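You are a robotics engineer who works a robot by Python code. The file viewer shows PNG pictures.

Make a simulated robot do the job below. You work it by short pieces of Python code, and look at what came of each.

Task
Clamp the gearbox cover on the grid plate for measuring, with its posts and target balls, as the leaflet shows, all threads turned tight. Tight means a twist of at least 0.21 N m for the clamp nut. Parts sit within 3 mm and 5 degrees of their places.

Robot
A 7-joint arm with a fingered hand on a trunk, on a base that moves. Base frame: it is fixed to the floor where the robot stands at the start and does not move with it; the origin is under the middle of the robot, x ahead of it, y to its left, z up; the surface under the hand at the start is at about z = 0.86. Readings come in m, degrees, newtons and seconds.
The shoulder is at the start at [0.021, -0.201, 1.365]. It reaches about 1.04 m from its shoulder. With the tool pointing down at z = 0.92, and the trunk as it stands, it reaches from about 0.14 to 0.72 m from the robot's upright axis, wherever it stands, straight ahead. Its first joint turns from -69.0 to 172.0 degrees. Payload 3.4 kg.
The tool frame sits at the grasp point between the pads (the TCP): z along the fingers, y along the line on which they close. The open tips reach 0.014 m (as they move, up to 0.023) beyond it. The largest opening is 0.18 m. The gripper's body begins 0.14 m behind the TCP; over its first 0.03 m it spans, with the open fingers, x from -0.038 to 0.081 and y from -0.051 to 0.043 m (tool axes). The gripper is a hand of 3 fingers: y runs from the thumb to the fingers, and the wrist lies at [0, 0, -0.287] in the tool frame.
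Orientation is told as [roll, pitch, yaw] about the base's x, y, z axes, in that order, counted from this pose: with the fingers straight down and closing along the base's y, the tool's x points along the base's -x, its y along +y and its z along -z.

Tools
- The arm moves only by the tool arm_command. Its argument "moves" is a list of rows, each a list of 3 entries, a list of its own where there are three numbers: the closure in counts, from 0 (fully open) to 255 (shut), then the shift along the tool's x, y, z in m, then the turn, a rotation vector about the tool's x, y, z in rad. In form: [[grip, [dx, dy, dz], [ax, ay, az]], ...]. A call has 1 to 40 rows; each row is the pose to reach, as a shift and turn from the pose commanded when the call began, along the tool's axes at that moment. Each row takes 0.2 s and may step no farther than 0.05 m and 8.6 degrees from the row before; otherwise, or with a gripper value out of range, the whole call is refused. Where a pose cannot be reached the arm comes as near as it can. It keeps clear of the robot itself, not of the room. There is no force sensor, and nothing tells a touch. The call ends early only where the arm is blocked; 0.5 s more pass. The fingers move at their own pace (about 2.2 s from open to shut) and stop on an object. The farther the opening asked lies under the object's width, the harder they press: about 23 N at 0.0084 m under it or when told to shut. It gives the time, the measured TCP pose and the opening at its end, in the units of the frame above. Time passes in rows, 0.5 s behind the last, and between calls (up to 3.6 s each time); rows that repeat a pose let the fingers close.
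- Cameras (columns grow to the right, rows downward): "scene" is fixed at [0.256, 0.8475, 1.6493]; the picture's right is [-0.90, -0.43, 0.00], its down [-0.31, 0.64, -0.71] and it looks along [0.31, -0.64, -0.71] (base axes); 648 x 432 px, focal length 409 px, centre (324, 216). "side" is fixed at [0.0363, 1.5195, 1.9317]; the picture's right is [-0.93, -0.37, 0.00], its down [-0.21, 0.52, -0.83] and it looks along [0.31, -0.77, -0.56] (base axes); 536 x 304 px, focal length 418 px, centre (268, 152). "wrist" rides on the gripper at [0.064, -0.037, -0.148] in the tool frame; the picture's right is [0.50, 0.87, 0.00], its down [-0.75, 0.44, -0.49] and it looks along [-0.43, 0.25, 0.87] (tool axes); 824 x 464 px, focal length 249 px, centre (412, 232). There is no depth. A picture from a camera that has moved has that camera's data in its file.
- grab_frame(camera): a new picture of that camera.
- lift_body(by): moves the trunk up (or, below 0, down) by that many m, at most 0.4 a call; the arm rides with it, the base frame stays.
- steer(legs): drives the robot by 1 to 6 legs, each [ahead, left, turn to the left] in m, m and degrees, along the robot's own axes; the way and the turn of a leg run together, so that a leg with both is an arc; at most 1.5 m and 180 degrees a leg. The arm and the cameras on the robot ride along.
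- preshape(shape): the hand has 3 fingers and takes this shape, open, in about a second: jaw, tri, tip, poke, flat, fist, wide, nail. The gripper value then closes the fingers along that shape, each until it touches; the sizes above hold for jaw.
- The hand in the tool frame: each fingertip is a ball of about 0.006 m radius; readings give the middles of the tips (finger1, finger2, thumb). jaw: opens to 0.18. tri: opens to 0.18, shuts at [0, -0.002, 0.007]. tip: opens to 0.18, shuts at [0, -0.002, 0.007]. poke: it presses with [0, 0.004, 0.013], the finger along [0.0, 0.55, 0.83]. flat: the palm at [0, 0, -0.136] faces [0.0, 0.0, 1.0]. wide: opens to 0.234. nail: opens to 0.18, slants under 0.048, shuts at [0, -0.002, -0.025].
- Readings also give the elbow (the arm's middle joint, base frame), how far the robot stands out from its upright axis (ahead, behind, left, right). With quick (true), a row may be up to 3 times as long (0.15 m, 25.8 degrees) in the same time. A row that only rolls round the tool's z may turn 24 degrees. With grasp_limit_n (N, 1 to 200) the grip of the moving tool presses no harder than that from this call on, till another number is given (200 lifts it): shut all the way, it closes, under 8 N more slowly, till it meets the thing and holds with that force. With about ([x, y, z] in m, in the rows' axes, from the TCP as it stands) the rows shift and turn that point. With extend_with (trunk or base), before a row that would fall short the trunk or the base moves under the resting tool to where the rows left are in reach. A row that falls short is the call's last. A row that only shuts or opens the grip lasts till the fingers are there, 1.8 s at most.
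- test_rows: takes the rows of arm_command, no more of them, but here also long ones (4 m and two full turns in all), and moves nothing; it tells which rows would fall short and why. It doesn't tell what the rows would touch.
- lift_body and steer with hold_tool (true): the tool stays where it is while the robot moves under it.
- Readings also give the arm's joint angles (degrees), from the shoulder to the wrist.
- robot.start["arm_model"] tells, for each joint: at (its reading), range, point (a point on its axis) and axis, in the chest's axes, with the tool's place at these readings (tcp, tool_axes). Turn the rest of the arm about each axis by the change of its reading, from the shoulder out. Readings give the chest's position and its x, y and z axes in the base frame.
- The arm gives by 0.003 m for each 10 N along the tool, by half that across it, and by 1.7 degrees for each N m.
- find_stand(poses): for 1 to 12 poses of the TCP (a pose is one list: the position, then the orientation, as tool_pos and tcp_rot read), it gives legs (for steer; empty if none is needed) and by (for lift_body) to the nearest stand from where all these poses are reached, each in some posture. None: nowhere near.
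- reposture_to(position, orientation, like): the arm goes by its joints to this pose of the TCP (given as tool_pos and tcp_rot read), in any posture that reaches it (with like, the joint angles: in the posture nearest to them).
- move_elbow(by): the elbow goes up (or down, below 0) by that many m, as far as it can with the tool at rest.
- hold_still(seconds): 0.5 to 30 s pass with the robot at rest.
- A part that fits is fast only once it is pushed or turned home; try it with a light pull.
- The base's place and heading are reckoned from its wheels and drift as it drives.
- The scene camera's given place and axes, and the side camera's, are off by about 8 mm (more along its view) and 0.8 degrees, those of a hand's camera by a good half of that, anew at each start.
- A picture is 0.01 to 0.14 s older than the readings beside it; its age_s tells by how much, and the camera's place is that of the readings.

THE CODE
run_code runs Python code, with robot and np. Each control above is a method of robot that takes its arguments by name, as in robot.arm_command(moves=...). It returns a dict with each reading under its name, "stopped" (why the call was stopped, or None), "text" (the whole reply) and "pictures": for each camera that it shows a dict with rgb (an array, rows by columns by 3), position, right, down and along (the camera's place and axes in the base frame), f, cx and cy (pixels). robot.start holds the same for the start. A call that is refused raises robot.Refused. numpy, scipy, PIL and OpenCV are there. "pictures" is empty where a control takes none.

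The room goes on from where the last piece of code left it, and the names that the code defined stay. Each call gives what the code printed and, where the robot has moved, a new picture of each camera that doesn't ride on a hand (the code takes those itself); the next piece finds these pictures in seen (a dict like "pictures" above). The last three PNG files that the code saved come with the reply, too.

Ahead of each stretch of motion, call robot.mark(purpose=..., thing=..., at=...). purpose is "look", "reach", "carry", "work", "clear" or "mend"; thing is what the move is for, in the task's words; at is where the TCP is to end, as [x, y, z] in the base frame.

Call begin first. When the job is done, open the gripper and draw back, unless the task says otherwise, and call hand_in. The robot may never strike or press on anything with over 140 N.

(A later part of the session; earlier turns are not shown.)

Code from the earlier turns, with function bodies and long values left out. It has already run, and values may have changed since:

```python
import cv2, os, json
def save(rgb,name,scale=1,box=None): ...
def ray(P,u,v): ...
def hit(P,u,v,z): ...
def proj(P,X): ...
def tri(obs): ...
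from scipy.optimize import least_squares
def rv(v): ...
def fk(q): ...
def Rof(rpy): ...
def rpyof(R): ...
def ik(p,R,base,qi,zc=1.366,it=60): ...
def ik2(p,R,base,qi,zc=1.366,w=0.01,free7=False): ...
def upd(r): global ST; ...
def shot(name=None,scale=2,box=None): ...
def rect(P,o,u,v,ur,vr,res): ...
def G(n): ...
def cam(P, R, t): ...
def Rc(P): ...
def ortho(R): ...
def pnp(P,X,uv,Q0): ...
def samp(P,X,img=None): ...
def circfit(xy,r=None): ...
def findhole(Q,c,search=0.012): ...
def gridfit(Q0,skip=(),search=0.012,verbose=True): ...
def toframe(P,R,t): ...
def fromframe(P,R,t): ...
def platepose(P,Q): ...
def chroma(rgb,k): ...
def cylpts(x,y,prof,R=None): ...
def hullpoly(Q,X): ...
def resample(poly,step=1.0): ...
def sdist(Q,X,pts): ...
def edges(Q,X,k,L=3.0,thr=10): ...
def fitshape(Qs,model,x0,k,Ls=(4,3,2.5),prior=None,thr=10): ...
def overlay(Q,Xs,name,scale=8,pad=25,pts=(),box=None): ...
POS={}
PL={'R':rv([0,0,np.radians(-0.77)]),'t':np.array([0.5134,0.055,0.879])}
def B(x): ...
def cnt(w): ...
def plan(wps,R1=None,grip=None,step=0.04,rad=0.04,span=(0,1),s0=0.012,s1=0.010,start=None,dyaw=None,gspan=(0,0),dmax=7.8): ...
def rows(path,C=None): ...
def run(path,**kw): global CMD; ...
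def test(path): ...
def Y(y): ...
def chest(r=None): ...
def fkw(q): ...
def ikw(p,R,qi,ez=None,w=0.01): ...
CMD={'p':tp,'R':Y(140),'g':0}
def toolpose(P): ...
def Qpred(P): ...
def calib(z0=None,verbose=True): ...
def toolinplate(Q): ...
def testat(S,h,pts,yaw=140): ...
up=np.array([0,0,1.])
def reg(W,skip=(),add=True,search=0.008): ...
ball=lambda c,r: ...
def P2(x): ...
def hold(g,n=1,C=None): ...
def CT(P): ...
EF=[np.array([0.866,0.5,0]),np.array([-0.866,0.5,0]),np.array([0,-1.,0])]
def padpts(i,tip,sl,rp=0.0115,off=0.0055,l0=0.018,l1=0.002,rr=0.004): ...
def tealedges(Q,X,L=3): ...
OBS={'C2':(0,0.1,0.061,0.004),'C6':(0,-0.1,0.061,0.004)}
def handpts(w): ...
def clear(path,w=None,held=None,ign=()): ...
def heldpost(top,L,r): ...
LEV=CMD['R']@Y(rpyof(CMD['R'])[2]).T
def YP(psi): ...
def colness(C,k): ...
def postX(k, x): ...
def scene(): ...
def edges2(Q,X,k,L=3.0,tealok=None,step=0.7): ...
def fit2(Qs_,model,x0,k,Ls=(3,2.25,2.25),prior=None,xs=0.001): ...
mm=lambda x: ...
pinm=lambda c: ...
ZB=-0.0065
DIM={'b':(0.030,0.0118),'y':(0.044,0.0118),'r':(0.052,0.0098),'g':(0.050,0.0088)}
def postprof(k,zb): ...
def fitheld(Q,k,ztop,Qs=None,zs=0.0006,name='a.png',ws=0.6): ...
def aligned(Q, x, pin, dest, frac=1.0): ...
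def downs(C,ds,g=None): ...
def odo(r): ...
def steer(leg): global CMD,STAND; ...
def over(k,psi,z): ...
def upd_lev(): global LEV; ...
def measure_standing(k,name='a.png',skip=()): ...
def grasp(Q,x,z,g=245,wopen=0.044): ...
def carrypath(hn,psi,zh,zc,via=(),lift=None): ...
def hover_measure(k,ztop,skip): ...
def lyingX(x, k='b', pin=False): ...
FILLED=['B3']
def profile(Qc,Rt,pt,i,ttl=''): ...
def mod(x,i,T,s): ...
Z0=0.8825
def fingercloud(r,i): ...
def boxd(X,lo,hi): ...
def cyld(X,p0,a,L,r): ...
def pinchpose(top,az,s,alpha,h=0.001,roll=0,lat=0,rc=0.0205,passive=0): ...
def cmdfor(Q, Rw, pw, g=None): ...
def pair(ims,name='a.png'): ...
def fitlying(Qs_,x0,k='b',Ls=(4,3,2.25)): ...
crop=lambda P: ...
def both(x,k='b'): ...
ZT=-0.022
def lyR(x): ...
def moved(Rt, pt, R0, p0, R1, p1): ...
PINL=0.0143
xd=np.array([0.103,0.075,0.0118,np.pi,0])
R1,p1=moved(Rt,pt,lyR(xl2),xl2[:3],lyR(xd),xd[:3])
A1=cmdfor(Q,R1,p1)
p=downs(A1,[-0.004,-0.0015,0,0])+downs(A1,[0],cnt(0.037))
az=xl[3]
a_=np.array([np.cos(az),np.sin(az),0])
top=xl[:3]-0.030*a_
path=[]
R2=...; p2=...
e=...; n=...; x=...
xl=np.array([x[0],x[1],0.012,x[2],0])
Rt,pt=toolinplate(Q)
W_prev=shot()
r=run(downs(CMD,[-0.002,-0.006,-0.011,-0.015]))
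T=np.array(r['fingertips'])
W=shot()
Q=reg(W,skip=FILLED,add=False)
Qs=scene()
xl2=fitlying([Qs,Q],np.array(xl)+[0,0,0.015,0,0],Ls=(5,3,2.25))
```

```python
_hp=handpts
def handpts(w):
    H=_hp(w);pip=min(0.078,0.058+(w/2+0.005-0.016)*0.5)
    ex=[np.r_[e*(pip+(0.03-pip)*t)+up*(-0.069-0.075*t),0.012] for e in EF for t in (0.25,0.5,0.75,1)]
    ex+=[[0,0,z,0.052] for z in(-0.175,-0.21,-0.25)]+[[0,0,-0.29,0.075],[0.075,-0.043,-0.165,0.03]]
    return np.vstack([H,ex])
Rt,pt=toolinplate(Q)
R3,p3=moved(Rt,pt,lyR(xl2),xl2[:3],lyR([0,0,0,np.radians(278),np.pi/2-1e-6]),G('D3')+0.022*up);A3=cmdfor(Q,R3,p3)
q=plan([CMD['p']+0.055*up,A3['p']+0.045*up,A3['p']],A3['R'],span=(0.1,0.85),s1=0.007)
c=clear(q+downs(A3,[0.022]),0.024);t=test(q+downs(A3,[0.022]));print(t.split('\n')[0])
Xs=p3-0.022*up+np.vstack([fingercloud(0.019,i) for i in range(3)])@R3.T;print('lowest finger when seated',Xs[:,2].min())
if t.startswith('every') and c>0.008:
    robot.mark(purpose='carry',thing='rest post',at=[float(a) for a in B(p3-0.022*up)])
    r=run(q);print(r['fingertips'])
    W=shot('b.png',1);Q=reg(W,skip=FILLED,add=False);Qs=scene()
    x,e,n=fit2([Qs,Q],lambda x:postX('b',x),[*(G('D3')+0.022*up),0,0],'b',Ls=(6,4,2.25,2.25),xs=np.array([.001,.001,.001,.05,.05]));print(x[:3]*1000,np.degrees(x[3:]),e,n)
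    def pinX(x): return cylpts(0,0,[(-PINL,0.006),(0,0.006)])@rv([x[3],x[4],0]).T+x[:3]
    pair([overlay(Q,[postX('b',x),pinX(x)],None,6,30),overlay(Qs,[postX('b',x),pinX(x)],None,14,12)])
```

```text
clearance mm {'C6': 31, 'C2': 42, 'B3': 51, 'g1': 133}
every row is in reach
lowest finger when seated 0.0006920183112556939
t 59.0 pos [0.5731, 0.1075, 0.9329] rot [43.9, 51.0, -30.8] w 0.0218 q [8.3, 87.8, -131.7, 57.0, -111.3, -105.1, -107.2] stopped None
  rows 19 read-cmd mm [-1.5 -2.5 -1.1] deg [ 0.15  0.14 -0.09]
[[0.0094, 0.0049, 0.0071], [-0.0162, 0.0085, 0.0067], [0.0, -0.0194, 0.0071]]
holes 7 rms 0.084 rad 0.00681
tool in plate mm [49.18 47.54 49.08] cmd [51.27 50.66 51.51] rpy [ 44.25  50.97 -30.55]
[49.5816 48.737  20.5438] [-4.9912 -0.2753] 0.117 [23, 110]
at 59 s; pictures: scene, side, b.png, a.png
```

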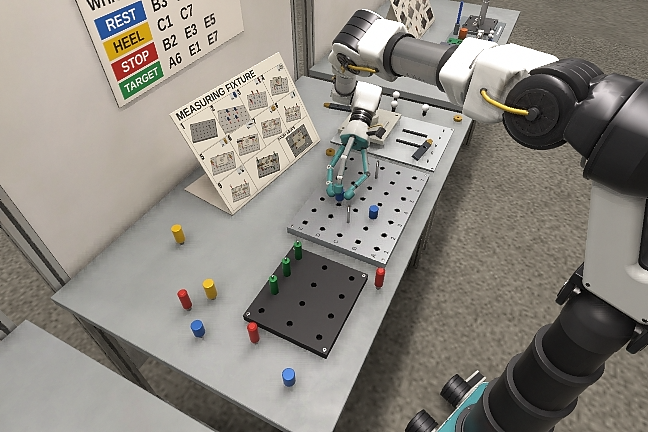

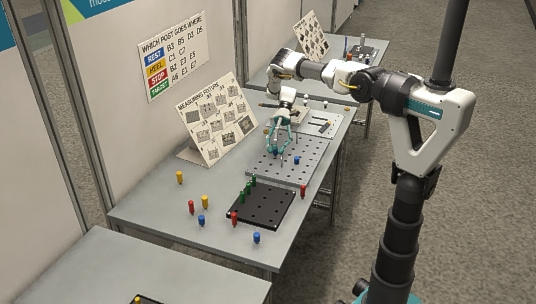

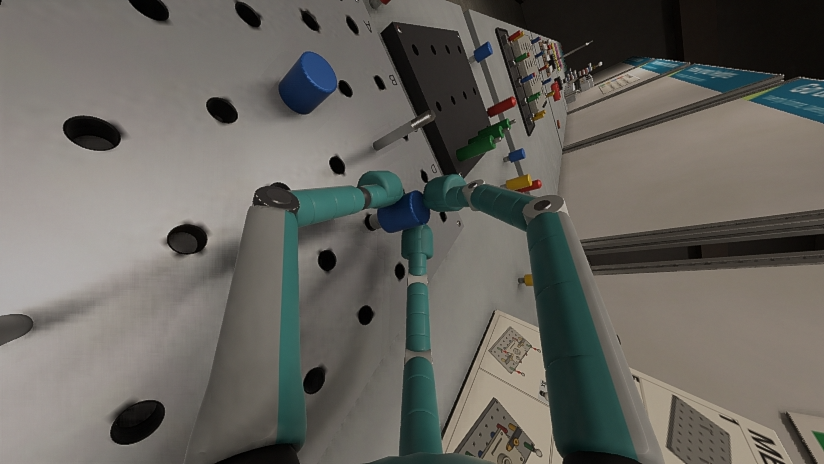

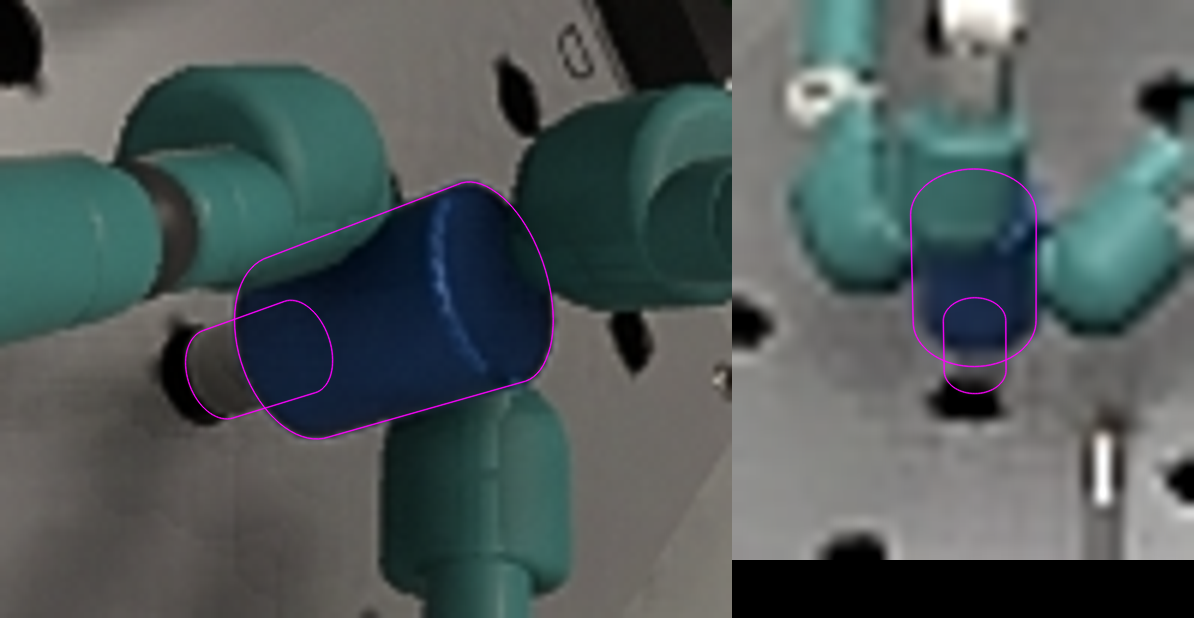

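```python
pin=x[:3]-rv([x[3],x[4],0])@up*PINL
A=aligned(Q,x,pin,G('D3')+0.0035*up,0.8)
p=[A]+downs(A,[0.001,0.003,0.005,0.008,0.011,0.014,0.016]);print(test(p).split('\n')[0])
r=run(p);print(r['fingertips'])
W=shot();Q=reg(W,skip=FILLED,add=False);Qs=scene()
x,e,n=fit2([Qs,Q],lambda x:postX('b',x),[*(G('D3')+0.002*up),0,0],'b',Ls=(6,4,2.25,2.25),xs=np.array([.001,.001,.001,.05,.05]));print(x[:3]*1000,np.degrees(x[3:]),e,n)
pair([overlay(Q,[postX('b',x),pinX(x)],None,5,30),overlay(Qs,[postX('b',x),pinX(x)],None,12,12)])
```

```text
every row is in reach
t 61.7 pos [0.5742, 0.1082, 0.9145] rot [49.0, 53.0, -26.8] w 0.0214 q [-6.4, 81.1, -120.1, 48.3, -105.6, -110.3, -104.8] stopped None
  rows 8 read-cmd mm [-0.9 -1.4 -0.6] deg [-0.13  0.18 -0.1 ]
[[0.0094, 0.0049, 0.0071], [-0.0162, 0.0085, 0.0067], [0.0, -0.0194, 0.0071]]
holes 5 rms 0.066 rad 0.00677
tool in plate mm [50.76 48.36 31.01] cmd [51.78 50.19 32.61] rpy [ 49.34  53.09 -26.55]
[50.7623 51.0442  3.8323] [ 4.8408 -1.9809] 0.168 [21, 110]
at 62 s; pictures: scene, side, a.png
```

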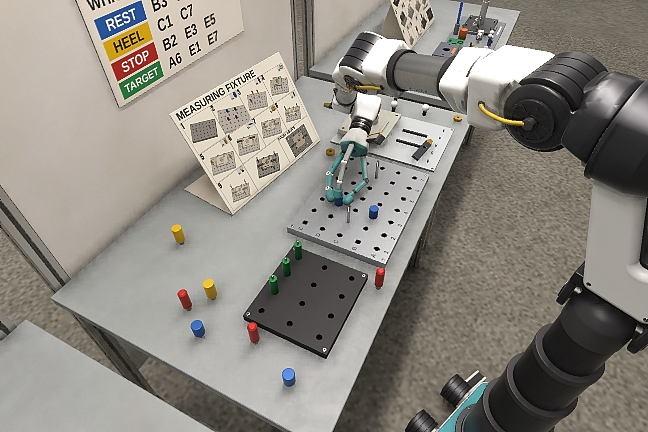

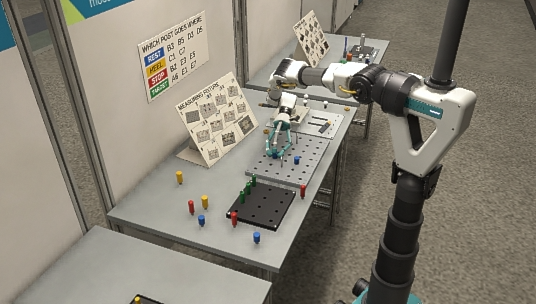

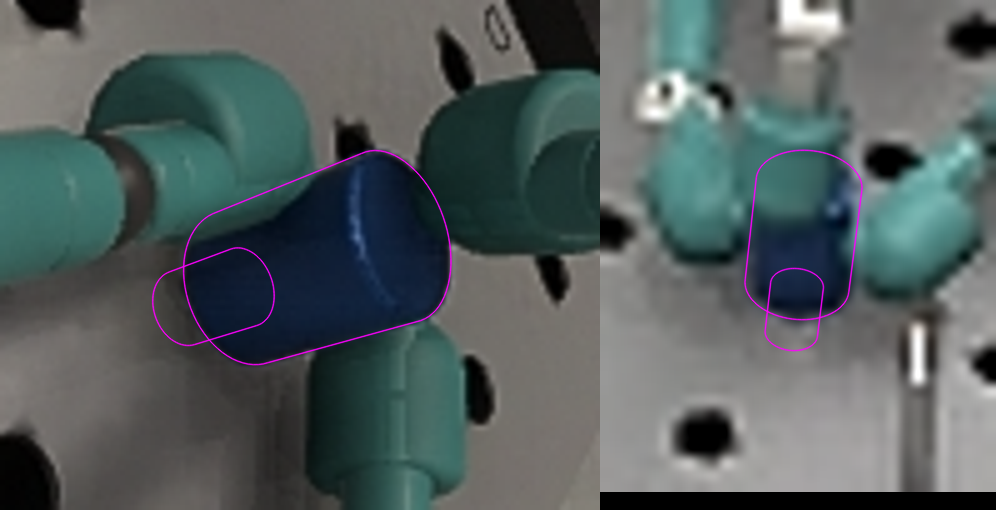

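```python
robot.mark(purpose='clear',thing='rest post',at=[float(a) for a in CMD['p']+0.08*up])
C0=dict(CMD)
p=downs(C0,[0.001])+downs(C0,[0.001],cnt(0.034))+downs(C0,[-0.004,-0.012,-0.025,-0.045],cnt(0.034))
OBS['D3']=(*G('D3')[:2],0.030,0.012);FILLED.append('D3')
psi=170
for via in ([0.03,0.15,0.12],[0.05,0.05,0.13]):
  for sp in ((0.05,0.6),(0.1,0.85)):
    q=plan([B([0.05,0.045,0.11]),B([-0.05,0.40,0.115]) if via[1]>0.1 else B([0.0,0.2,0.115]),over('b3',psi,0.10),over('b3',psi,0.054)],LEV@YP(psi),cnt(0.046),start=p[-1],span=sp,s0=0.025,s1=0.008,step=0.045,gspan=(0.1,0.3))
    print(via,sp,len(p+q),test(p+q).split('\n')[0][:200]);clear(p+q,0.04,ign=['D3'])
```

```text
[0.03, 0.15, 0.12] (0.05, 0.6) 32 every row is in reach
clearance mm {'b3': 17, 'C2': 24, 'C6': 28, 'B3': 46}
[0.03, 0.15, 0.12] (0.1, 0.85) 30 every row is in reach
clearance mm {'b3': 17, 'C2': 21, 'C6': 28, 'B3': 46}
[0.05, 0.05, 0.13] (0.05, 0.6) 32 every row is in reach
clearance mm {'b3': 17, 'C2': 25, 'C6': 28, 'B3': 46}
[0.05, 0.05, 0.13] (0.1, 0.85) 30 every row is in reach
clearance mm {'b3': 17, 'C2': 22, 'C6': 28, 'B3': 46}
at 62 s; pictures: scene, side
```

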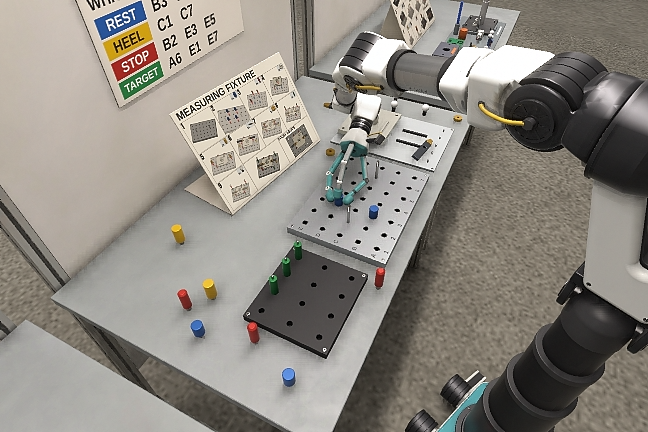

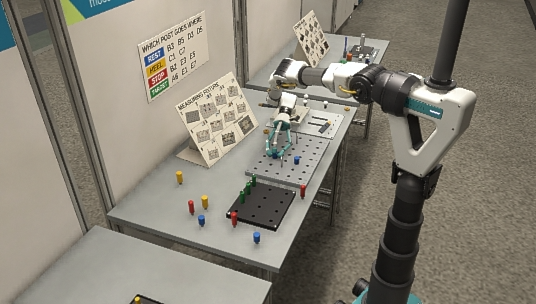

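```python
run(p)
W=shot();Q=reg(W,skip=FILLED,add=False);Qs=scene()
x,e,n=fit2([Qs,Q],lambda x:postX('b',x),[*(G('D3')),0,0],'b',Ls=(4,2.25,2.25),xs=np.array([.001,.001,.001,.05,.05]));print('D3',x[:3]*1000,np.degrees(x[3:]),e,n)
im=overlay(Q,[postX('b',x)],None,4,30)
assert np.linalg.norm(x[:3]-G('D3'))<0.003
calib(z0=Z0,verbose=False)
robot.mark(purpose='reach',thing='rest post',at=[float(a) for a in over('b3',psi,0.015)])
q=plan([B([0.05,0.045,0.115]),B([-0.05,0.40,0.125]),over('b3',psi,0.10),over('b3',psi,0.056)],LEV@YP(psi),cnt(0.046),span=(0.05,0.75),s0=0.02,s1=0.008,step=0.045,gspan=(0.1,0.3))
assert test(q).startswith('every');run(q)
def measure_standing(k,extra=()):
    W=shot();Q=Qpred(W)
    x,e,n=fit2([Q],lambda x:cylpts(x[0],x[1],postprof(k[0],ZB)),POS[k],k[0],Ls=(6,4,2.5,2.25))
    Rt,pt=toolinplate(Q);print(k,'seen at',x*1000,'known',POS[k]*1000,e,n,'tool',pt*1000,np.round(rpyof(Rt),2))
    pair([overlay(Q,[cylpts(*x,postprof(k[0],ZB))],None,4,45)]+list(extra))
    return Q,x
ZB=-0.0072
Q,x=measure_standing('b3',[im])
```

```text
t 64.2 pos [0.5745, 0.1091, 0.9596] rot [49.1, 53.1, -26.9] w 0.0346 q [-5.0, 88.3, -119.1, 56.1, -110.2, -109.9, -106.5] stopped None
  rows 6 read-cmd mm [-0.7 -0.4 -0.5] deg [-0.03  0.24 -0.28]
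holes 11 rms 0.103 rad 0.00686
tool in plate mm [51.58 48.98 76.17] cmd [51.78 50.19 77.61] rpy [ 49.38  52.94 -26.6 ]
D3 [50.3985 50.508  -0.2795] [ 1.2263 -0.6955] 0.096 [57, 186]
t 72.4 pos [0.4564, 0.587, 0.9395] rot [-0.2, 0.0, 169.8] w 0.0445 q [84.2, 70.4, -103.4, 106.7, -98.1, 72.4, 24.9] stopped None
  rows 25 read-cmd mm [-0.2 -0.4  0.1] deg [ 0.21  0.15 -0.11]
b3 seen at [-70.0089 525.8899] known [-68.8895 525.7477] 0.1 [157] tool [-68.7099 526.5994  56.6346] [ -0.05   0.02 170.03]
at 72 s; pictures: scene, side, a.png
```

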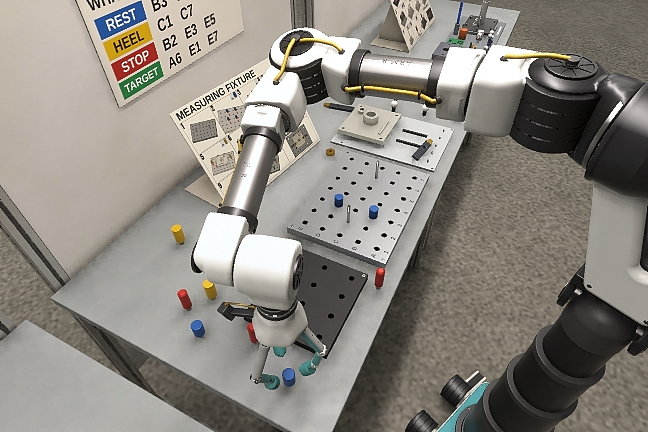

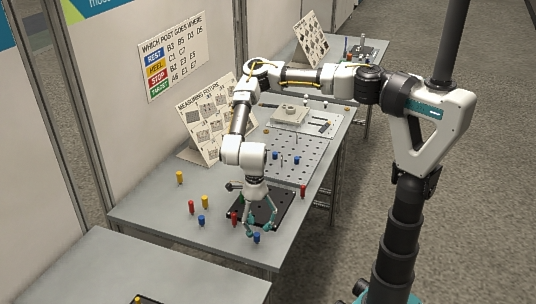

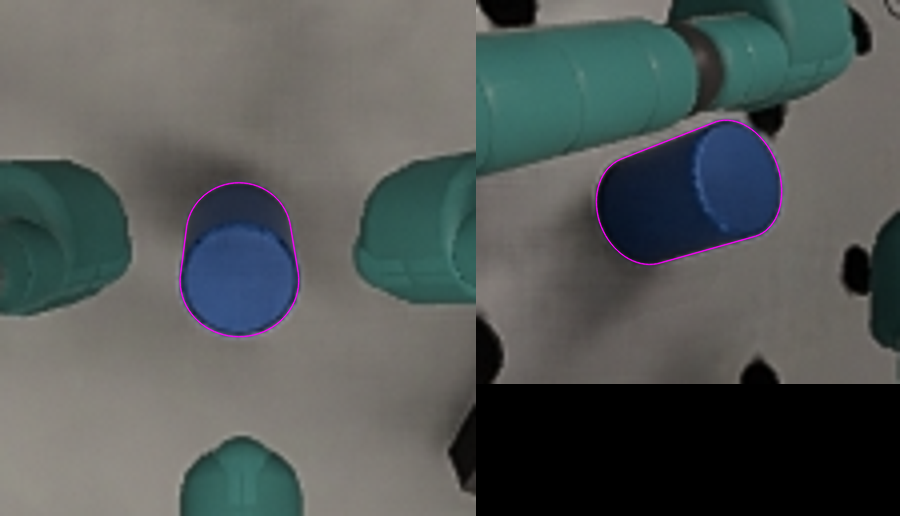

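```python
GC=np.array([0,0.0003,0])
def grasp(Q,x,z,wopen=0.040,F=6):
    Rt,pt=toolinplate(Q);tgt=CMD['p']+PL['R']@(np.array([x[0],x[1],z])-Rt@GC-pt)
    p=plan([tgt],None,cnt(wopen),step=0.016,s0=0.014,s1=0.004)
    p+=hold(cnt(wopen),1,p[-1])+hold(255,1,p[-1])
    r=run(p,grasp_limit_n=F);print(r['fingertips']);return r
r=grasp(Q,x,0.0137)
W=shot();Q=Qpred(W);Qs=scene()
x,pin=fitheld(Q,'b',0.0137-0.0228,Qs)
```

```text
t 74.8 pos [0.4571, 0.5863, 0.8976] rot [-0.1, 0.0, 169.8] w 0.0212 q [79.9, 68.4, -104.5, 103.9, -100.4, 67.8, 25.2] stopped None
  rows 6 read-cmd mm [ 1.8 -0.8  1.1] deg [ 0.11  0.17 -0.11]
[[0.0147, 0.0094, 0.0067], [-0.0126, 0.008, 0.0067], [0.0002, -0.0162, 0.0069]]
held: bottom [-67.87 525.38  -6.6 ] tilt deg [-0.09  5.92] pin end [-69.34 525.36 -20.82] res 0.17 104 36 pin in tool [-0.62  1.3  35.32] z0 -6.4
at 75 s; pictures: scene, side, a.png
```

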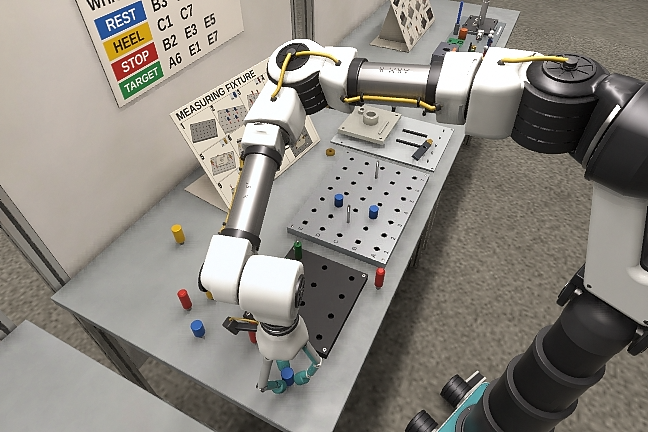

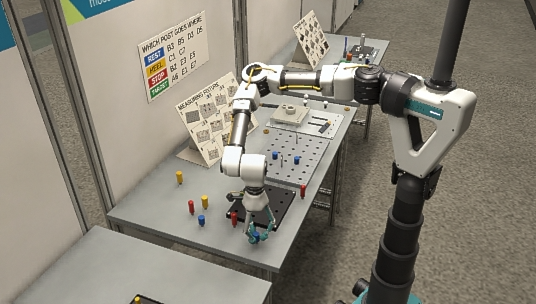

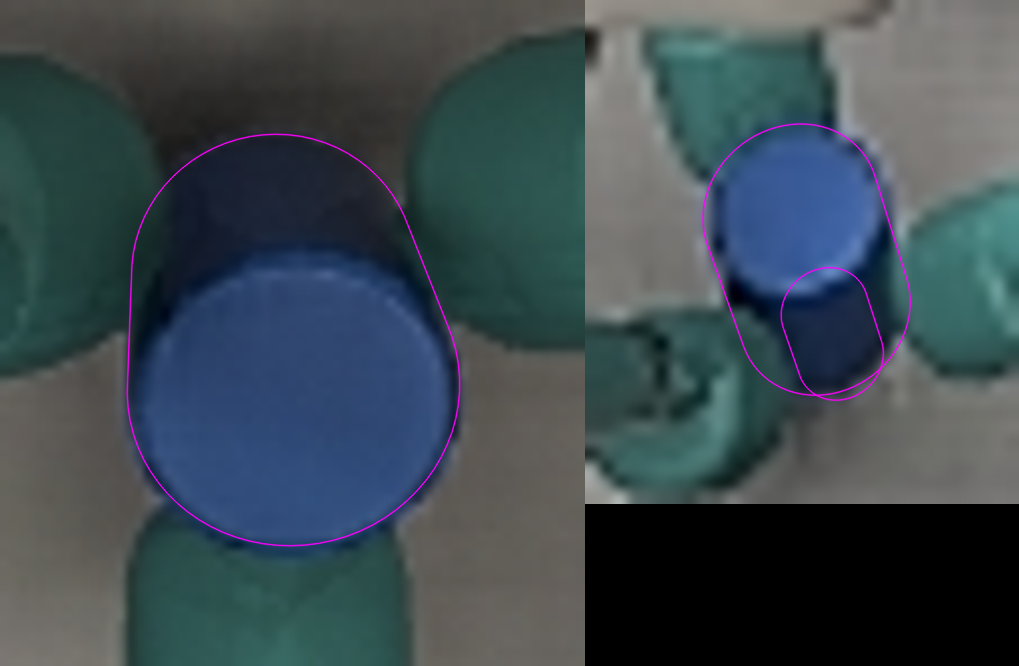

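```python
OBS.pop('b3')
def carrypath(hn,psi,zh,zc,via=(),lift=None,off=np.zeros(3)):
    c=P2(CMD['p']);tgt=B(G(hn)+zh*up+off)-YP(psi)@GC
    w=[B([c[0],c[1],lift or zc])]+[B(v) for v in via]+[tgt+(zc-zh)*up,tgt]
    return plan(w,LEV@YP(psi),rad=0.04,span=(0.1,0.88),step=0.045,s0=0.008,s1=0.007)
def hover_measure(k,ztop,zs=0.0012):
    W=shot();Q=reg(W,skip=FILLED);x,pin=fitheld(Q,k,ztop,scene(),zs=zs);return Q,x,pin
p=carrypath('B5',135,0.044,0.092,lift=0.075,via=[[-0.065,0.1,0.092]],off=np.array([0.001,0.002,0]))
c=clear(p,0.022,heldpost(-0.009,0.045,0.012));t=test(p);print(t.split('\n')[0])
assert c>0.008 and t.startswith('every')
robot.mark(purpose='carry',thing='rest post',at=[float(a) for a in B(G('B5')+0.021*up)])
r=run(p);print(r['fingertips'])
Q,x,pin=hover_measure('b',-0.008)
```

```text
clearance mm {'B3': 20, 'C6': 25, 'C2': 36, 'r1': 41}
every row is in reach
t 79.6 pos [0.4725, 0.0129, 0.9244] rot [-0.2, -0.1, 134.8] w 0.0204 q [46.5, 140.9, -128.1, 114.8, -62.9, 19.4, -36.6] stopped None
  rows 18 read-cmd mm [-1.4  0.7 -2. ] deg [ 0.23  0.12 -0.11]
[[0.0147, 0.0094, 0.0067], [-0.0126, 0.008, 0.0067], [0.0002, -0.0162, 0.0069]]
holes 14 rms 0.097 rad 0.00681
tool in plate mm [-50.   -47.72  41.9 ] cmd [-48.79 -47.79  44.  ] rpy [ -0.08  -0.07 135.03]
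held: bottom [-49.26 -50.2   20.38] tilt deg [-0.11  2.81] pin end [-49.96 -50.22   6.1 ] res 0.23 117 23 pin in tool [ 1.84  1.79 35.79] z0 19.9
at 80 s; pictures: scene, side, a.png
```

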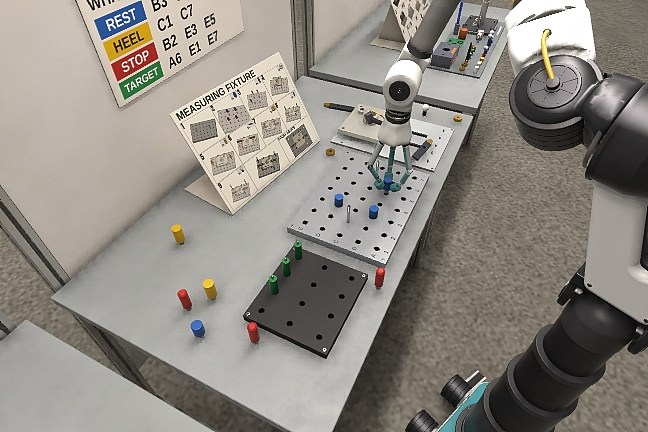

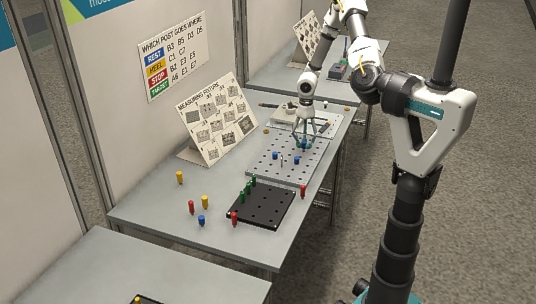

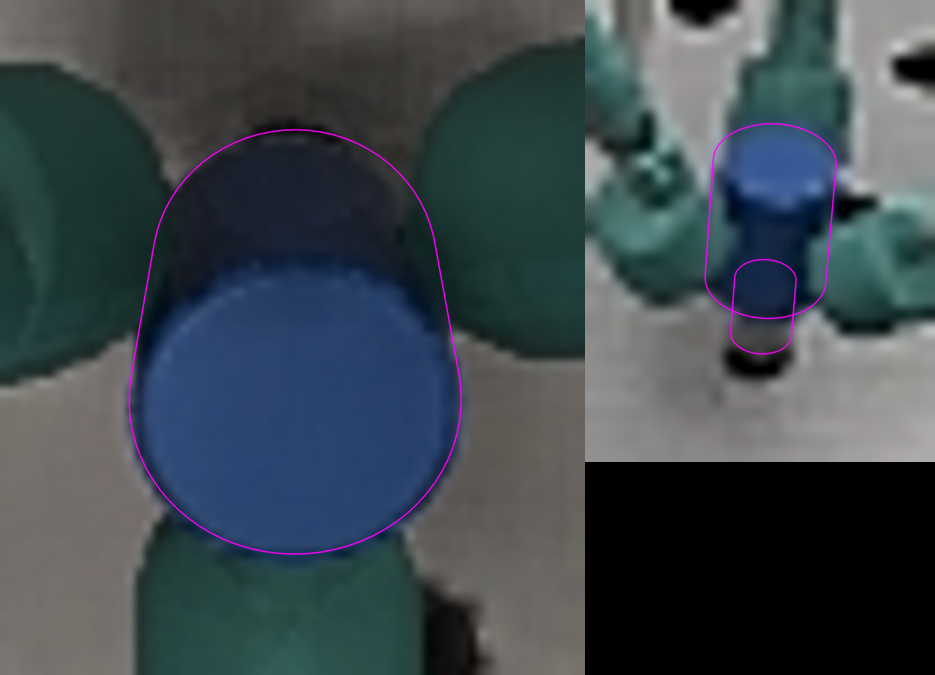

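```python
def insert(Q,x,pin,hn,k,ztop,extra=0.0012,frac=0.7):
    A=aligned(Q,x,pin,G(hn)+0.0035*up,frac);D=0.0035+PINL+extra
    p=[A]+downs(A,[0.0015,0.004,0.007,0.011,0.015,D-0.001,D]);t=test(p);assert t.startswith('every'),t
    r=run(p)
    W=shot();Q=reg(W,skip=FILLED+[hn],add=False);x,pin=fitheld(Q,k,ztop,scene(),zs=0.002,name=None)
    Rt,pt=toolinplate(Q);zb=(pt+Rt@up*(ztop+DIM[k][0]))[2]
    return Q,x,(abs(x[2])<0.0025 and zb<0.002 and np.linalg.norm(x[:2]-G(hn)[:2])<0.002)
def release(w=0.040):
    C=dict(CMD);return downs(C,[-0.0005],cnt(w))+downs(C,[-0.0005],cnt(w))
def checkpost(hn,k,Qs_):
    x,e,n=fit2(Qs_,lambda x:postX(k,x),[*G(hn),0,0],k,Ls=(3,2.25,2.25),xs=np.array([.001,.001,.001,.05,.05]));print(hn,'off mm',np.round((x[:3]-G(hn))*1000,1),'tilt',np.round(np.degrees(x[3:]),1),e,n);return x
Q,x,ok=insert(Q,x,pin,'B5','b',-0.008);assert ok
FILLED.append('B5');OBS['B5']=(*G('B5')[:2],0.030,0.012)
robot.mark(purpose='clear',thing='rest post',at=[float(a) for a in CMD['p']+0.07*up])
run(release())
psi=175;c=P2(CMD['p'])
q=plan([B([c[0],c[1],0.10]),B([0.1,0.40,0.105]),over('b4',psi,0.10),over('b4',psi,0.056)],LEV@YP(psi),cnt(0.044),span=(0.1,0.85),s0=0.008,s1=0.008,step=0.045,gspan=(0.15,0.15))
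cl=clear(q,0.044,ign=['B5']);t=test(q+downs(q[-1],[0.043]));print(t.split('\n')[0]);assert cl>0.008 and t.startswith('every')
robot.mark(purpose='reach',thing='rest post',at=[float(a) for a in over('b4',psi,0.014)])
run(q)
Q,x=measure_standing('b4');checkpost('B5','b',[scene()]);
```

```text
t 81.5 pos [0.4705, 0.0127, 0.9045] rot [-1.7, 1.2, 134.7] w 0.021 q [47.2, 138.1, -131.5, 114.4, -64.9, 13.6, -34.5] stopped None
  rows 8 read-cmd mm [-2.1  0.3 -0.3] deg [ 0.29  0.11 -0.18]
holes 13 rms 0.093 rad 0.00682
tool in plate mm [-51.08 -47.91  21.32] cmd [-50.06 -47.61  22.38] rpy [ -1.6    1.18 134.93]
held: bottom [-49.82 -49.53   0.63] tilt deg [1.26 2.66] pin end [-50.48 -49.22 -13.65] res 0.13 124 23 pin in tool [ 0.63  1.48 34.96] z0 -0.7
t 82.9 pos [0.4703, 0.013, 0.9044] rot [-1.7, 1.2, 134.7] w 0.0403 q [47.3, 138.1, -131.5, 114.4, -64.9, 13.6, -34.5] stopped None
  rows 2 read-cmd mm [-2.3  0.6 -0.9] deg [ 0.29  0.11 -0.18]
clearance mm {'r3': 16, 'b4': 20, 'C6': 22, 'C2': 23}
every row is in reach
t 88.1 pos [0.6768, 0.5787, 0.9393] rot [0.1, 0.0, 174.6] w 0.0439 q [-57.4, 124.1, 8.2, 75.7, -49.7, 47.5, -27.4] stopped None
  rows 19 read-cmd mm [ 0.7 -1.7  0.1] deg [-0.09  0.2  -0.31]
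b4 seen at [150.216  521.3223] known [150.8461 520.9599] 0.093 [158] tool [151.712  519.2489  55.7192] [  0.15  -0.01 174.86]
B5 off mm [ 1.6 -4.9 -3.6] tilt [-4.3 -1.4] 0.085 [55]
at 88 s; pictures: scene, side, a.png
```

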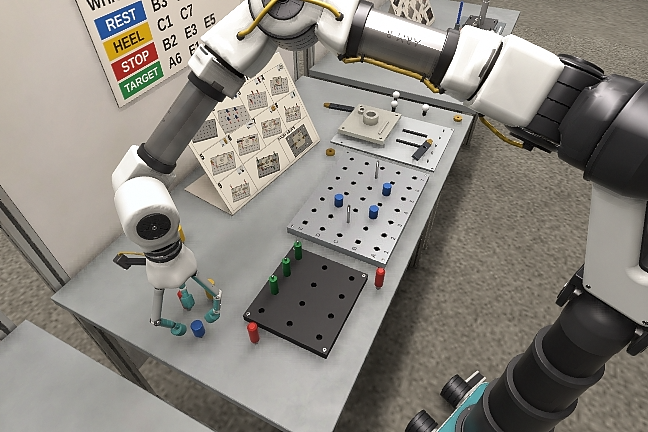

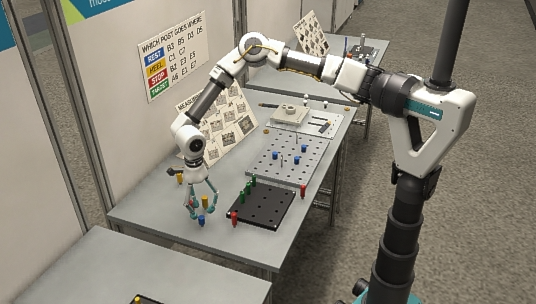

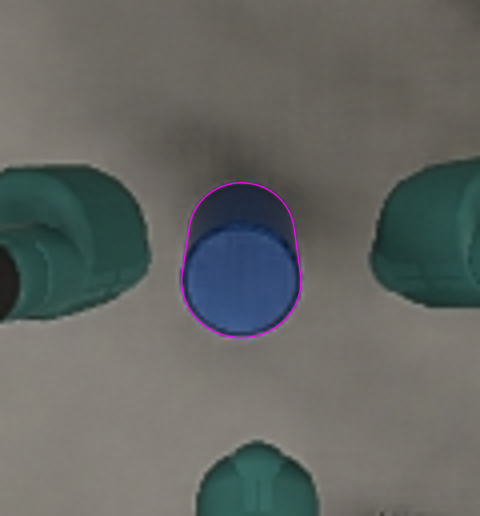

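```python
GC=np.array([0.0006,0.0007,0])
def grasp(Q,x,z,k,wopen=0.040,F=6,psi=None):
    Rt,pt=toolinplate(Q);Rw=Y(rpyof(Rt)[2] if psi is None else psi)
    A=cmdfor(Q,Rw,np.array([x[0],x[1],z])-Rw@GC)
    p=plan([A['p']],A['R'],cnt(wopen),step=0.016,s0=0.014,s1=0.004,span=(0,0.45))
    c=clear(p,wopen+0.002,ign=[k]);t=test(p);assert c>0.007 and t.startswith('every'),t
    p+=hold(cnt(wopen),1,p[-1])+hold(255,1,p[-1])
    r=run(p,grasp_limit_n=F);print(r['fingertips']);return r
r=grasp(Q,x,0.0137,'b4',psi=140);assert 0.018<r['grip_width']<0.026
OBS.pop('b4')
p=carrypath('D5',135,0.046,0.10,lift=0.10)
c=clear(p,0.022,heldpost(-0.009,0.045,0.012));t=test(p);print(t.split('\n')[0])
assert c>0.008 and t.startswith('every')
robot.mark(purpose='carry',thing='rest post',at=[float(a) for a in B(G('D5')+0.021*up)])
r=run(p);print(r['fingertips'])
Q,x,pin=hover_measure('b',-0.0085)
```

```text
clearance mm {'r3': 16, 'y1': 19, 'r2': 50, 'g3': 121}
t 91.3 pos [0.6748, 0.5811, 0.8975] rot [0.0, 0.0, 139.6] w 0.0201 q [-63.5, 128.2, 4.9, 74.1, -40.8, 40.8, 2.9] stopped None
  rows 9 read-cmd mm [ 0.3 -2.4  0.3] deg [ 0.02  0.19 -0.45]
[[0.0145, 0.0076, 0.007], [-0.0145, 0.0102, 0.0072], [0.0007, -0.0153, 0.007]]
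clearance mm {'g1': 24, 'g2': 28, 'y1': 28, 'D3': 28}
every row is in reach
t 96.4 pos [0.5716, 0.0105, 0.9276] rot [-0.2, 0.2, 134.8] w 0.0201 q [45.9, 133.8, -121.5, 102.1, -49.4, 27.0, -44.8] stopped None
  rows 19 read-cmd mm [-1.2 -0.  -0.8] deg [ 0.01 -0.09 -0.11]
[[0.0145, 0.0076, 0.007], [-0.0144, 0.0078, 0.0077], [0.0003, -0.0141, 0.0067]]
holes 15 rms 0.091 rad 0.00676
tool in plate mm [ 49.96 -49.61  44.49] cmd [ 50.07 -49.08  46.  ] rpy [ -0.01   0.15 135.11]
held: bottom [ 51.28 -52.54  23.33] tilt deg [-1.41 -3.21] pin end [ 52.08 -52.89   9.06] res 0.2 107 23 pin in tool [ 3.73  0.83 35.44] z0 22.99
at 96 s; pictures: scene, side, a.png
```

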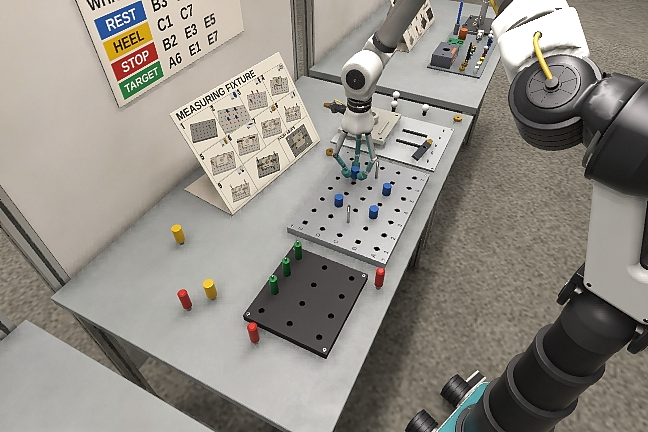

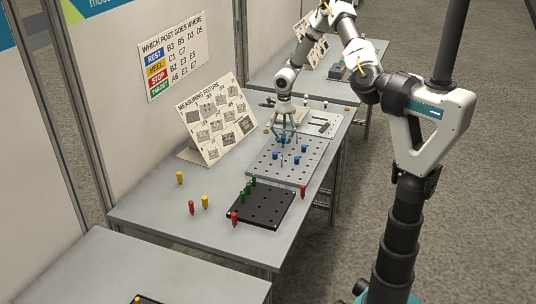

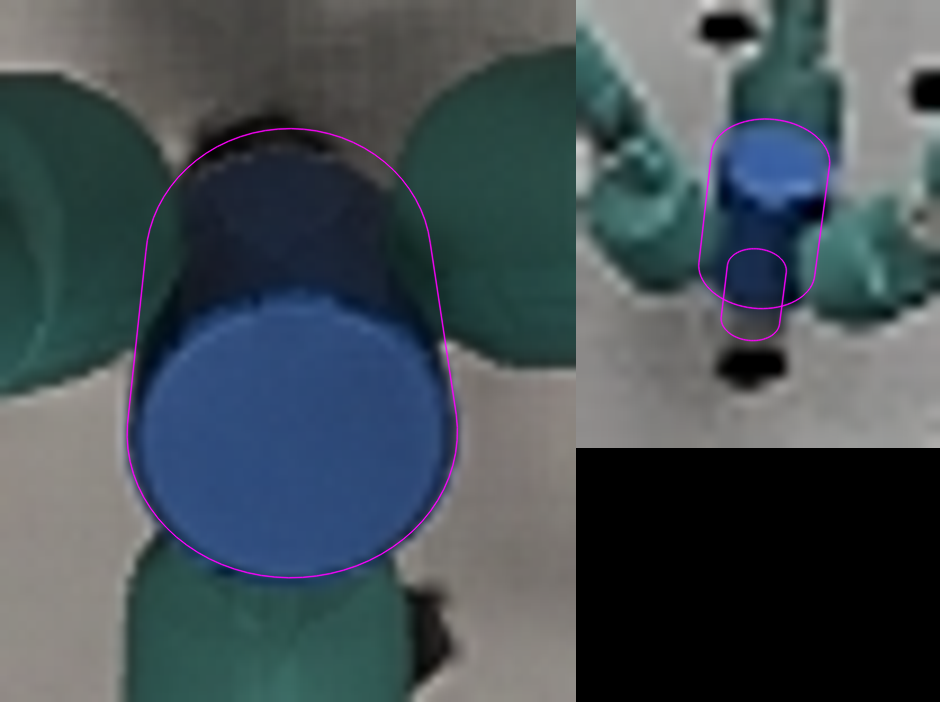

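```python
def arcedges(Q,k,x,L=6,half=50,r=None):
    R=rv([x[3],x[4],0]);r=r or DIM[k][1];v=Q['position']-x[:3];a0=np.arctan2(v[1],v[0])
    th=a0+np.radians(np.linspace(-half,half,31));X=x[:3]+r*np.stack([np.cos(th),np.sin(th),0*th],-1)@R.T
    p=proj(Q,X);c=proj(Q,x[:3]);nm=p-c;nm/=np.linalg.norm(nm,axis=1)[:,None];ts=np.arange(-L,L+.01,0.25)
    uv=(p[:,None,:]+nm[:,None,:]*ts[None,:,None]-0.5).astype(np.float32)
    C=cv2.remap(np.asarray(Q['rgb']).astype(np.float32),uv[...,0],uv[...,1],cv2.INTER_LINEAR);I=chroma(C,k);lum=C.mean(-1);out=[]
    for i in range(len(p)):
        if k!='g' and ((C[i,:,1]-C[i,:,0])/(C[i].sum(-1)+10)>0.07).any(): continue
        a,b=I[i,:4].mean(),I[i,-4:].mean()
        if a-b<8: continue
        J=(I[i]-b)/(a-b);n=np.where(J>0.5)[0][-1]
        if n>=len(ts)-1: continue
        t=ts[n]+0.25*(J[n]-0.5)/(J[n]-J[n+1])
        g=np.abs(np.gradient(lum[i]));m=np.abs(ts-t)<=1.01
        if g[m].max()>2.0: t=(ts[m]*g[m]**3).sum()/(g[m]**3).sum()
        out.append(p[i]+nm[i]*t)
    return np.array(out).reshape(-1,2)
def fitheld(Q,k,ztop,Qs=None,zs=0.0006,name='a.png',ws=0.6):
    Rt,pt=toolinplate(Q);h=DIM[k][0];b=pt+Rt@[0.001,0.001,ztop+h];x=np.r_[b,0,0];z0=b[2];xs=np.array([.001]*3+[.03]*2)
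    vtop=proj(Q,b+h*up)[1]
    for it,L in enumerate((4,3,2.25,2.25)):
        E=edges2(Q,postX(k,x),k,L,lambda p:p[1]>vtop-4);vb=proj(Q,x[:3])[1];E=E[E[:,1]>vb]
        Ea=arcedges(Q,k,x,(6,4,3,3)[it]);Es=edges2(Qs,postX(k,x),k,2.25) if (Qs and it>1) else []
        def f(d):
            y=x+d*xs;X=postX(k,y);r=[sdist(Q,X,E),np.ones(9)*(y[2]-z0)/zs*0.15,np.repeat(y[3:]/0.3,4)]
            if len(Ea): r.append(np.repeat(sdist(Q,X,Ea),2))
            if len(Es): r.append(ws*sdist(Qs,X,Es))
            return np.concatenate(r)
        s=least_squares(f,np.zeros(5),loss='soft_l1' if it==0 else 'cauchy',f_scale=0.5,jac='3-point');x=x+s.x*xs
    R=rv([x[3],x[4],0]);pin=x[:3]-R@up*PINL
    print('held: bottom',np.round(x[:3]*1000,2),'tilt deg',np.round(np.degrees(x[3:]),2),'pin end',np.round(pin*1000,2),'res',round(np.median(np.abs(s.fun)),2),len(E),len(Ea),len(Es),'pin in tool',np.round(Rt.T@(pin-pt)*1000,2),'z0',round(z0*1000,2))
    if name:
        pair([overlay(Q,[postX(k,x)],None,7,12)]+([overlay(Qs,[postX(k,x),pinX(x)],None,12,8)] if Qs else []),name)
    return x,pin
x,pin=fitheld(Q,'b',-0.0085,scene(),zs=0.0012)
```

```text
held: bottom [ 49.68 -51.08  23.15] tilt deg [1.75 0.62] pin end [ 49.53 -50.64   8.86] res 0.2 103 23 23 pin in tool [ 0.33  1.04 35.63] z0 22.99
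at 96 s; pictures: a.png
```

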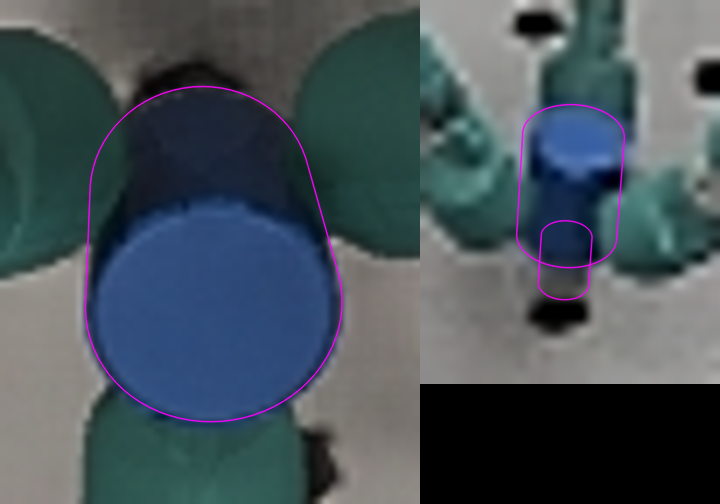

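```python
Q,x,ok=insert(Q,x,pin,'D5','b',-0.0085);assert ok
def placed(hn,k):
    FILLED.append(hn);OBS[hn]=(*G(hn)[:2],DIM[k][0],DIM[k][1])
    robot.mark(purpose='clear',thing=NAME[k],at=[float(a) for a in CMD['p']+0.07*up])
NAME={'b':'rest post','r':'stop post','y':'heel post','g':'target post'}
def tonext(k,psi,zh,zc,zg,via=(),ign=(),w=0.040,rel=0.038,dry=False):
    p=release(rel);c=P2(CMD['p'])
    q=plan([B([c[0],c[1],zc])]+[B(v) for v in via]+[over(k,psi,max(zc,zh+0.02)),over(k,psi,zh)],LEV@YP(psi),cnt(w),span=(0.12,0.85),s0=0.008,s1=0.008,step=0.045,gspan=(0.15,0.15),start=p[-1])
    cl=clear(p+q,max(w,rel)+0.002,ign=ign);t=test(q+downs(q[-1],[zh-zg]));print(t.split('\n')[0])
    if dry: return
    assert cl>0.006 and t.startswith('every')
    run(p);robot.mark(purpose='reach',thing=NAME[k[0]],at=[float(a) for a in over(k,psi,zg)]);run(q)
placed('D5','b');calib(z0=Z0,verbose=False)
tonext('r3',146,0.078,0.105,0.028,ign=['D5'],rel=0.040,w=0.036)
Q,x=measure_standing('r3')
```

```text
t 98.3 pos [0.5722, 0.0128, 0.9051] rot [0.1, 1.1, 134.9] w 0.02 q [45.9, 130.5, -123.5, 101.4, -50.2, 23.3, -42.8] stopped None
  rows 8 read-cmd mm [-0.8  0.9  1.1] deg [ 0.39 -0.09 -0.01]
holes 15 rms 0.091 rad 0.00677
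tool in plate mm [ 50.12 -47.72  21.54] cmd [ 50.27 -47.68  21.61] rpy [  0.26   1.09 135.1 ]
held: bottom [ 49.71 -49.98   0.89] tilt deg [0.38 2.16] pin end [ 49.17 -49.89 -13.4 ] res 0.16 102 23 22 pin in tool [ 0.19  2.04 34.96] z0 0.07
clearance mm {'r3': 22, 'B5': 30, 'y1': 39, 'g1': 44}
every row is in reach
t 99.7 pos [0.5707, 0.0113, 0.9052] rot [0.0, 1.0, 134.9] w 0.039 q [46.0, 130.4, -123.7, 101.4, -50.2, 23.3, -42.9] stopped None
  rows 2 read-cmd mm [-2.3 -0.6  0.7] deg [ 0.53 -0.09 -0.01]
t 104.5 pos [0.7407, 0.5384, 0.9607] rot [0.0, 0.0, 145.7] w 0.0359 q [-55.4, 118.5, 8.5, 67.4, -49.3, 54.2, -8.2] stopped None
  rows 17 read-cmd mm [-0.4 -2.4 -0.3] deg [ 0.03  0.2  -0.17]
r3 seen at [213.8002 481.7873] known [216.0133 481.0349] 0.092 [148] tool [215.9713 480.3024  78.1563] [  0.03   0.05 145.98]
at 105 s; pictures: scene, side, a.png
```

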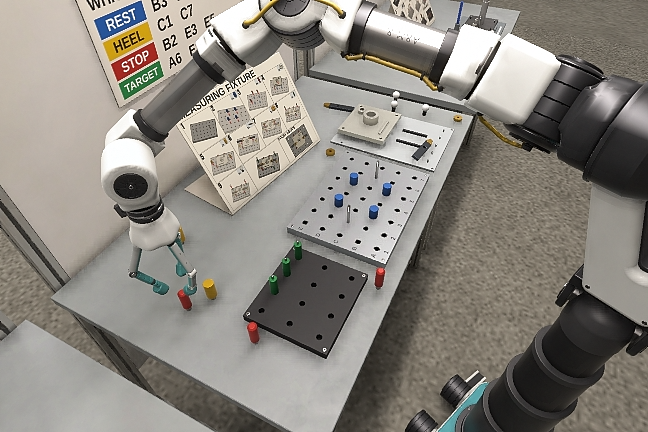

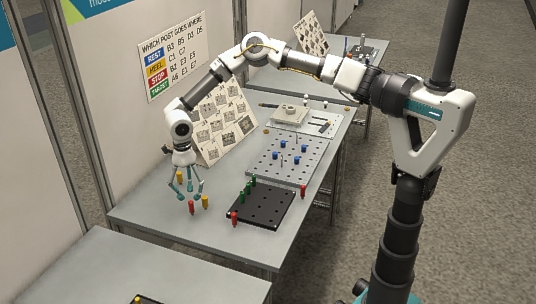

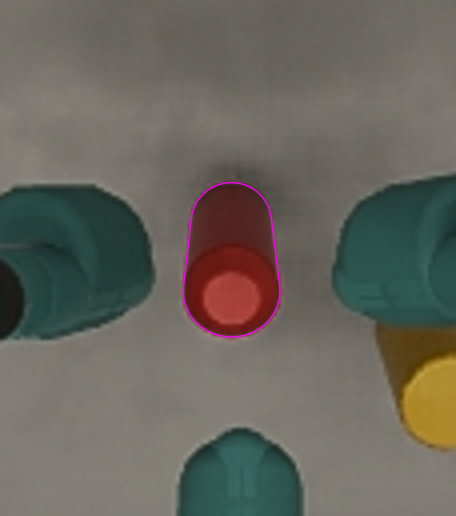

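```python
def pickcarry(Q,x,k,zg,hn,psi,zc,wopen,via=(),lift=None,gpsi=None,zb=None):
    zb=ZB if zb is None else zb
    h,rr=DIM[k[0]];ztop=zg-(zb+h)
    r=grasp(Q,x,zg,k,wopen=wopen,psi=gpsi);assert 2*rr-0.0065<r['grip_width']<2*rr+0.003
    OBS.pop(k)
    p=carrypath(hn,psi,zg-zb+PINL+0.009,zc,lift=lift,via=via)
    c=clear(p,2*rr,heldpost(ztop,h+PINL,rr));t=test(p+downs(p[-1],[0.025]));print(t.split('\n')[0])
    assert c>0.006 and t.startswith('every')
    robot.mark(purpose='carry',thing=NAME[k[0]],at=[float(a) for a in B(G(hn)+(zg-zb)*up)])
    r=run(p);print(r['fingertips'])
    return hover_measure(k[0],ztop)+(ztop,)
Q,x,pin,ztop=pickcarry(Q,x,'r3',0.028,'E5',100,0.11,0.033)
```

```text
clearance mm {'y1': 24, 'r2': 102, 'y2': 135, 'g3': 136}
t 107.1 pos [0.7398, 0.5426, 0.9099] rot [0.0, 0.0, 145.7] w 0.0174 q [-65.1, 119.9, 11.6, 64.7, -45.4, 49.2, -10.2] stopped None
  rows 7 read-cmd mm [ 1.  -0.7 -0.9] deg [-0.02  0.18 -0.17]
[[0.0123, 0.0065, 0.007], [-0.0134, 0.0086, 0.0063], [-0.0003, -0.0135, 0.0075]]
clearance mm {'y1': 17, 'D5': 24, 'D3': 58, 'g1': 72}
every row is in reach
t 112.0 pos [0.622, 0.009, 0.9397] rot [-0.1, 0.2, 99.8] w 0.0173 q [40.3, 129.8, -117.7, 96.0, -37.0, 29.4, -17.9] stopped None
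  rows 18 read-cmd mm [-1.1 -1.2 -1.2] deg [-0.15  0.07 -0.07]
[[0.0123, 0.0065, 0.007], [-0.0132, 0.0071, 0.0073], [-0.0003, -0.0135, 0.0075]]
holes 18 rms 0.11 rad 0.00668
tool in plate mm [100.38 -50.64  56.67] cmd [100.59 -49.29  58.5 ] rpy [ 0.02  0.05 99.98]
held: bottom [100.17 -51.43  22.41] tilt deg [-0.95 -0.8 ] pin end [100.37 -51.67   8.12] res 0.12 104 30 25 pin in tool [ 0.97  0.18 48.55] z0 21.47
at 112 s; pictures: scene, side, a.png
```

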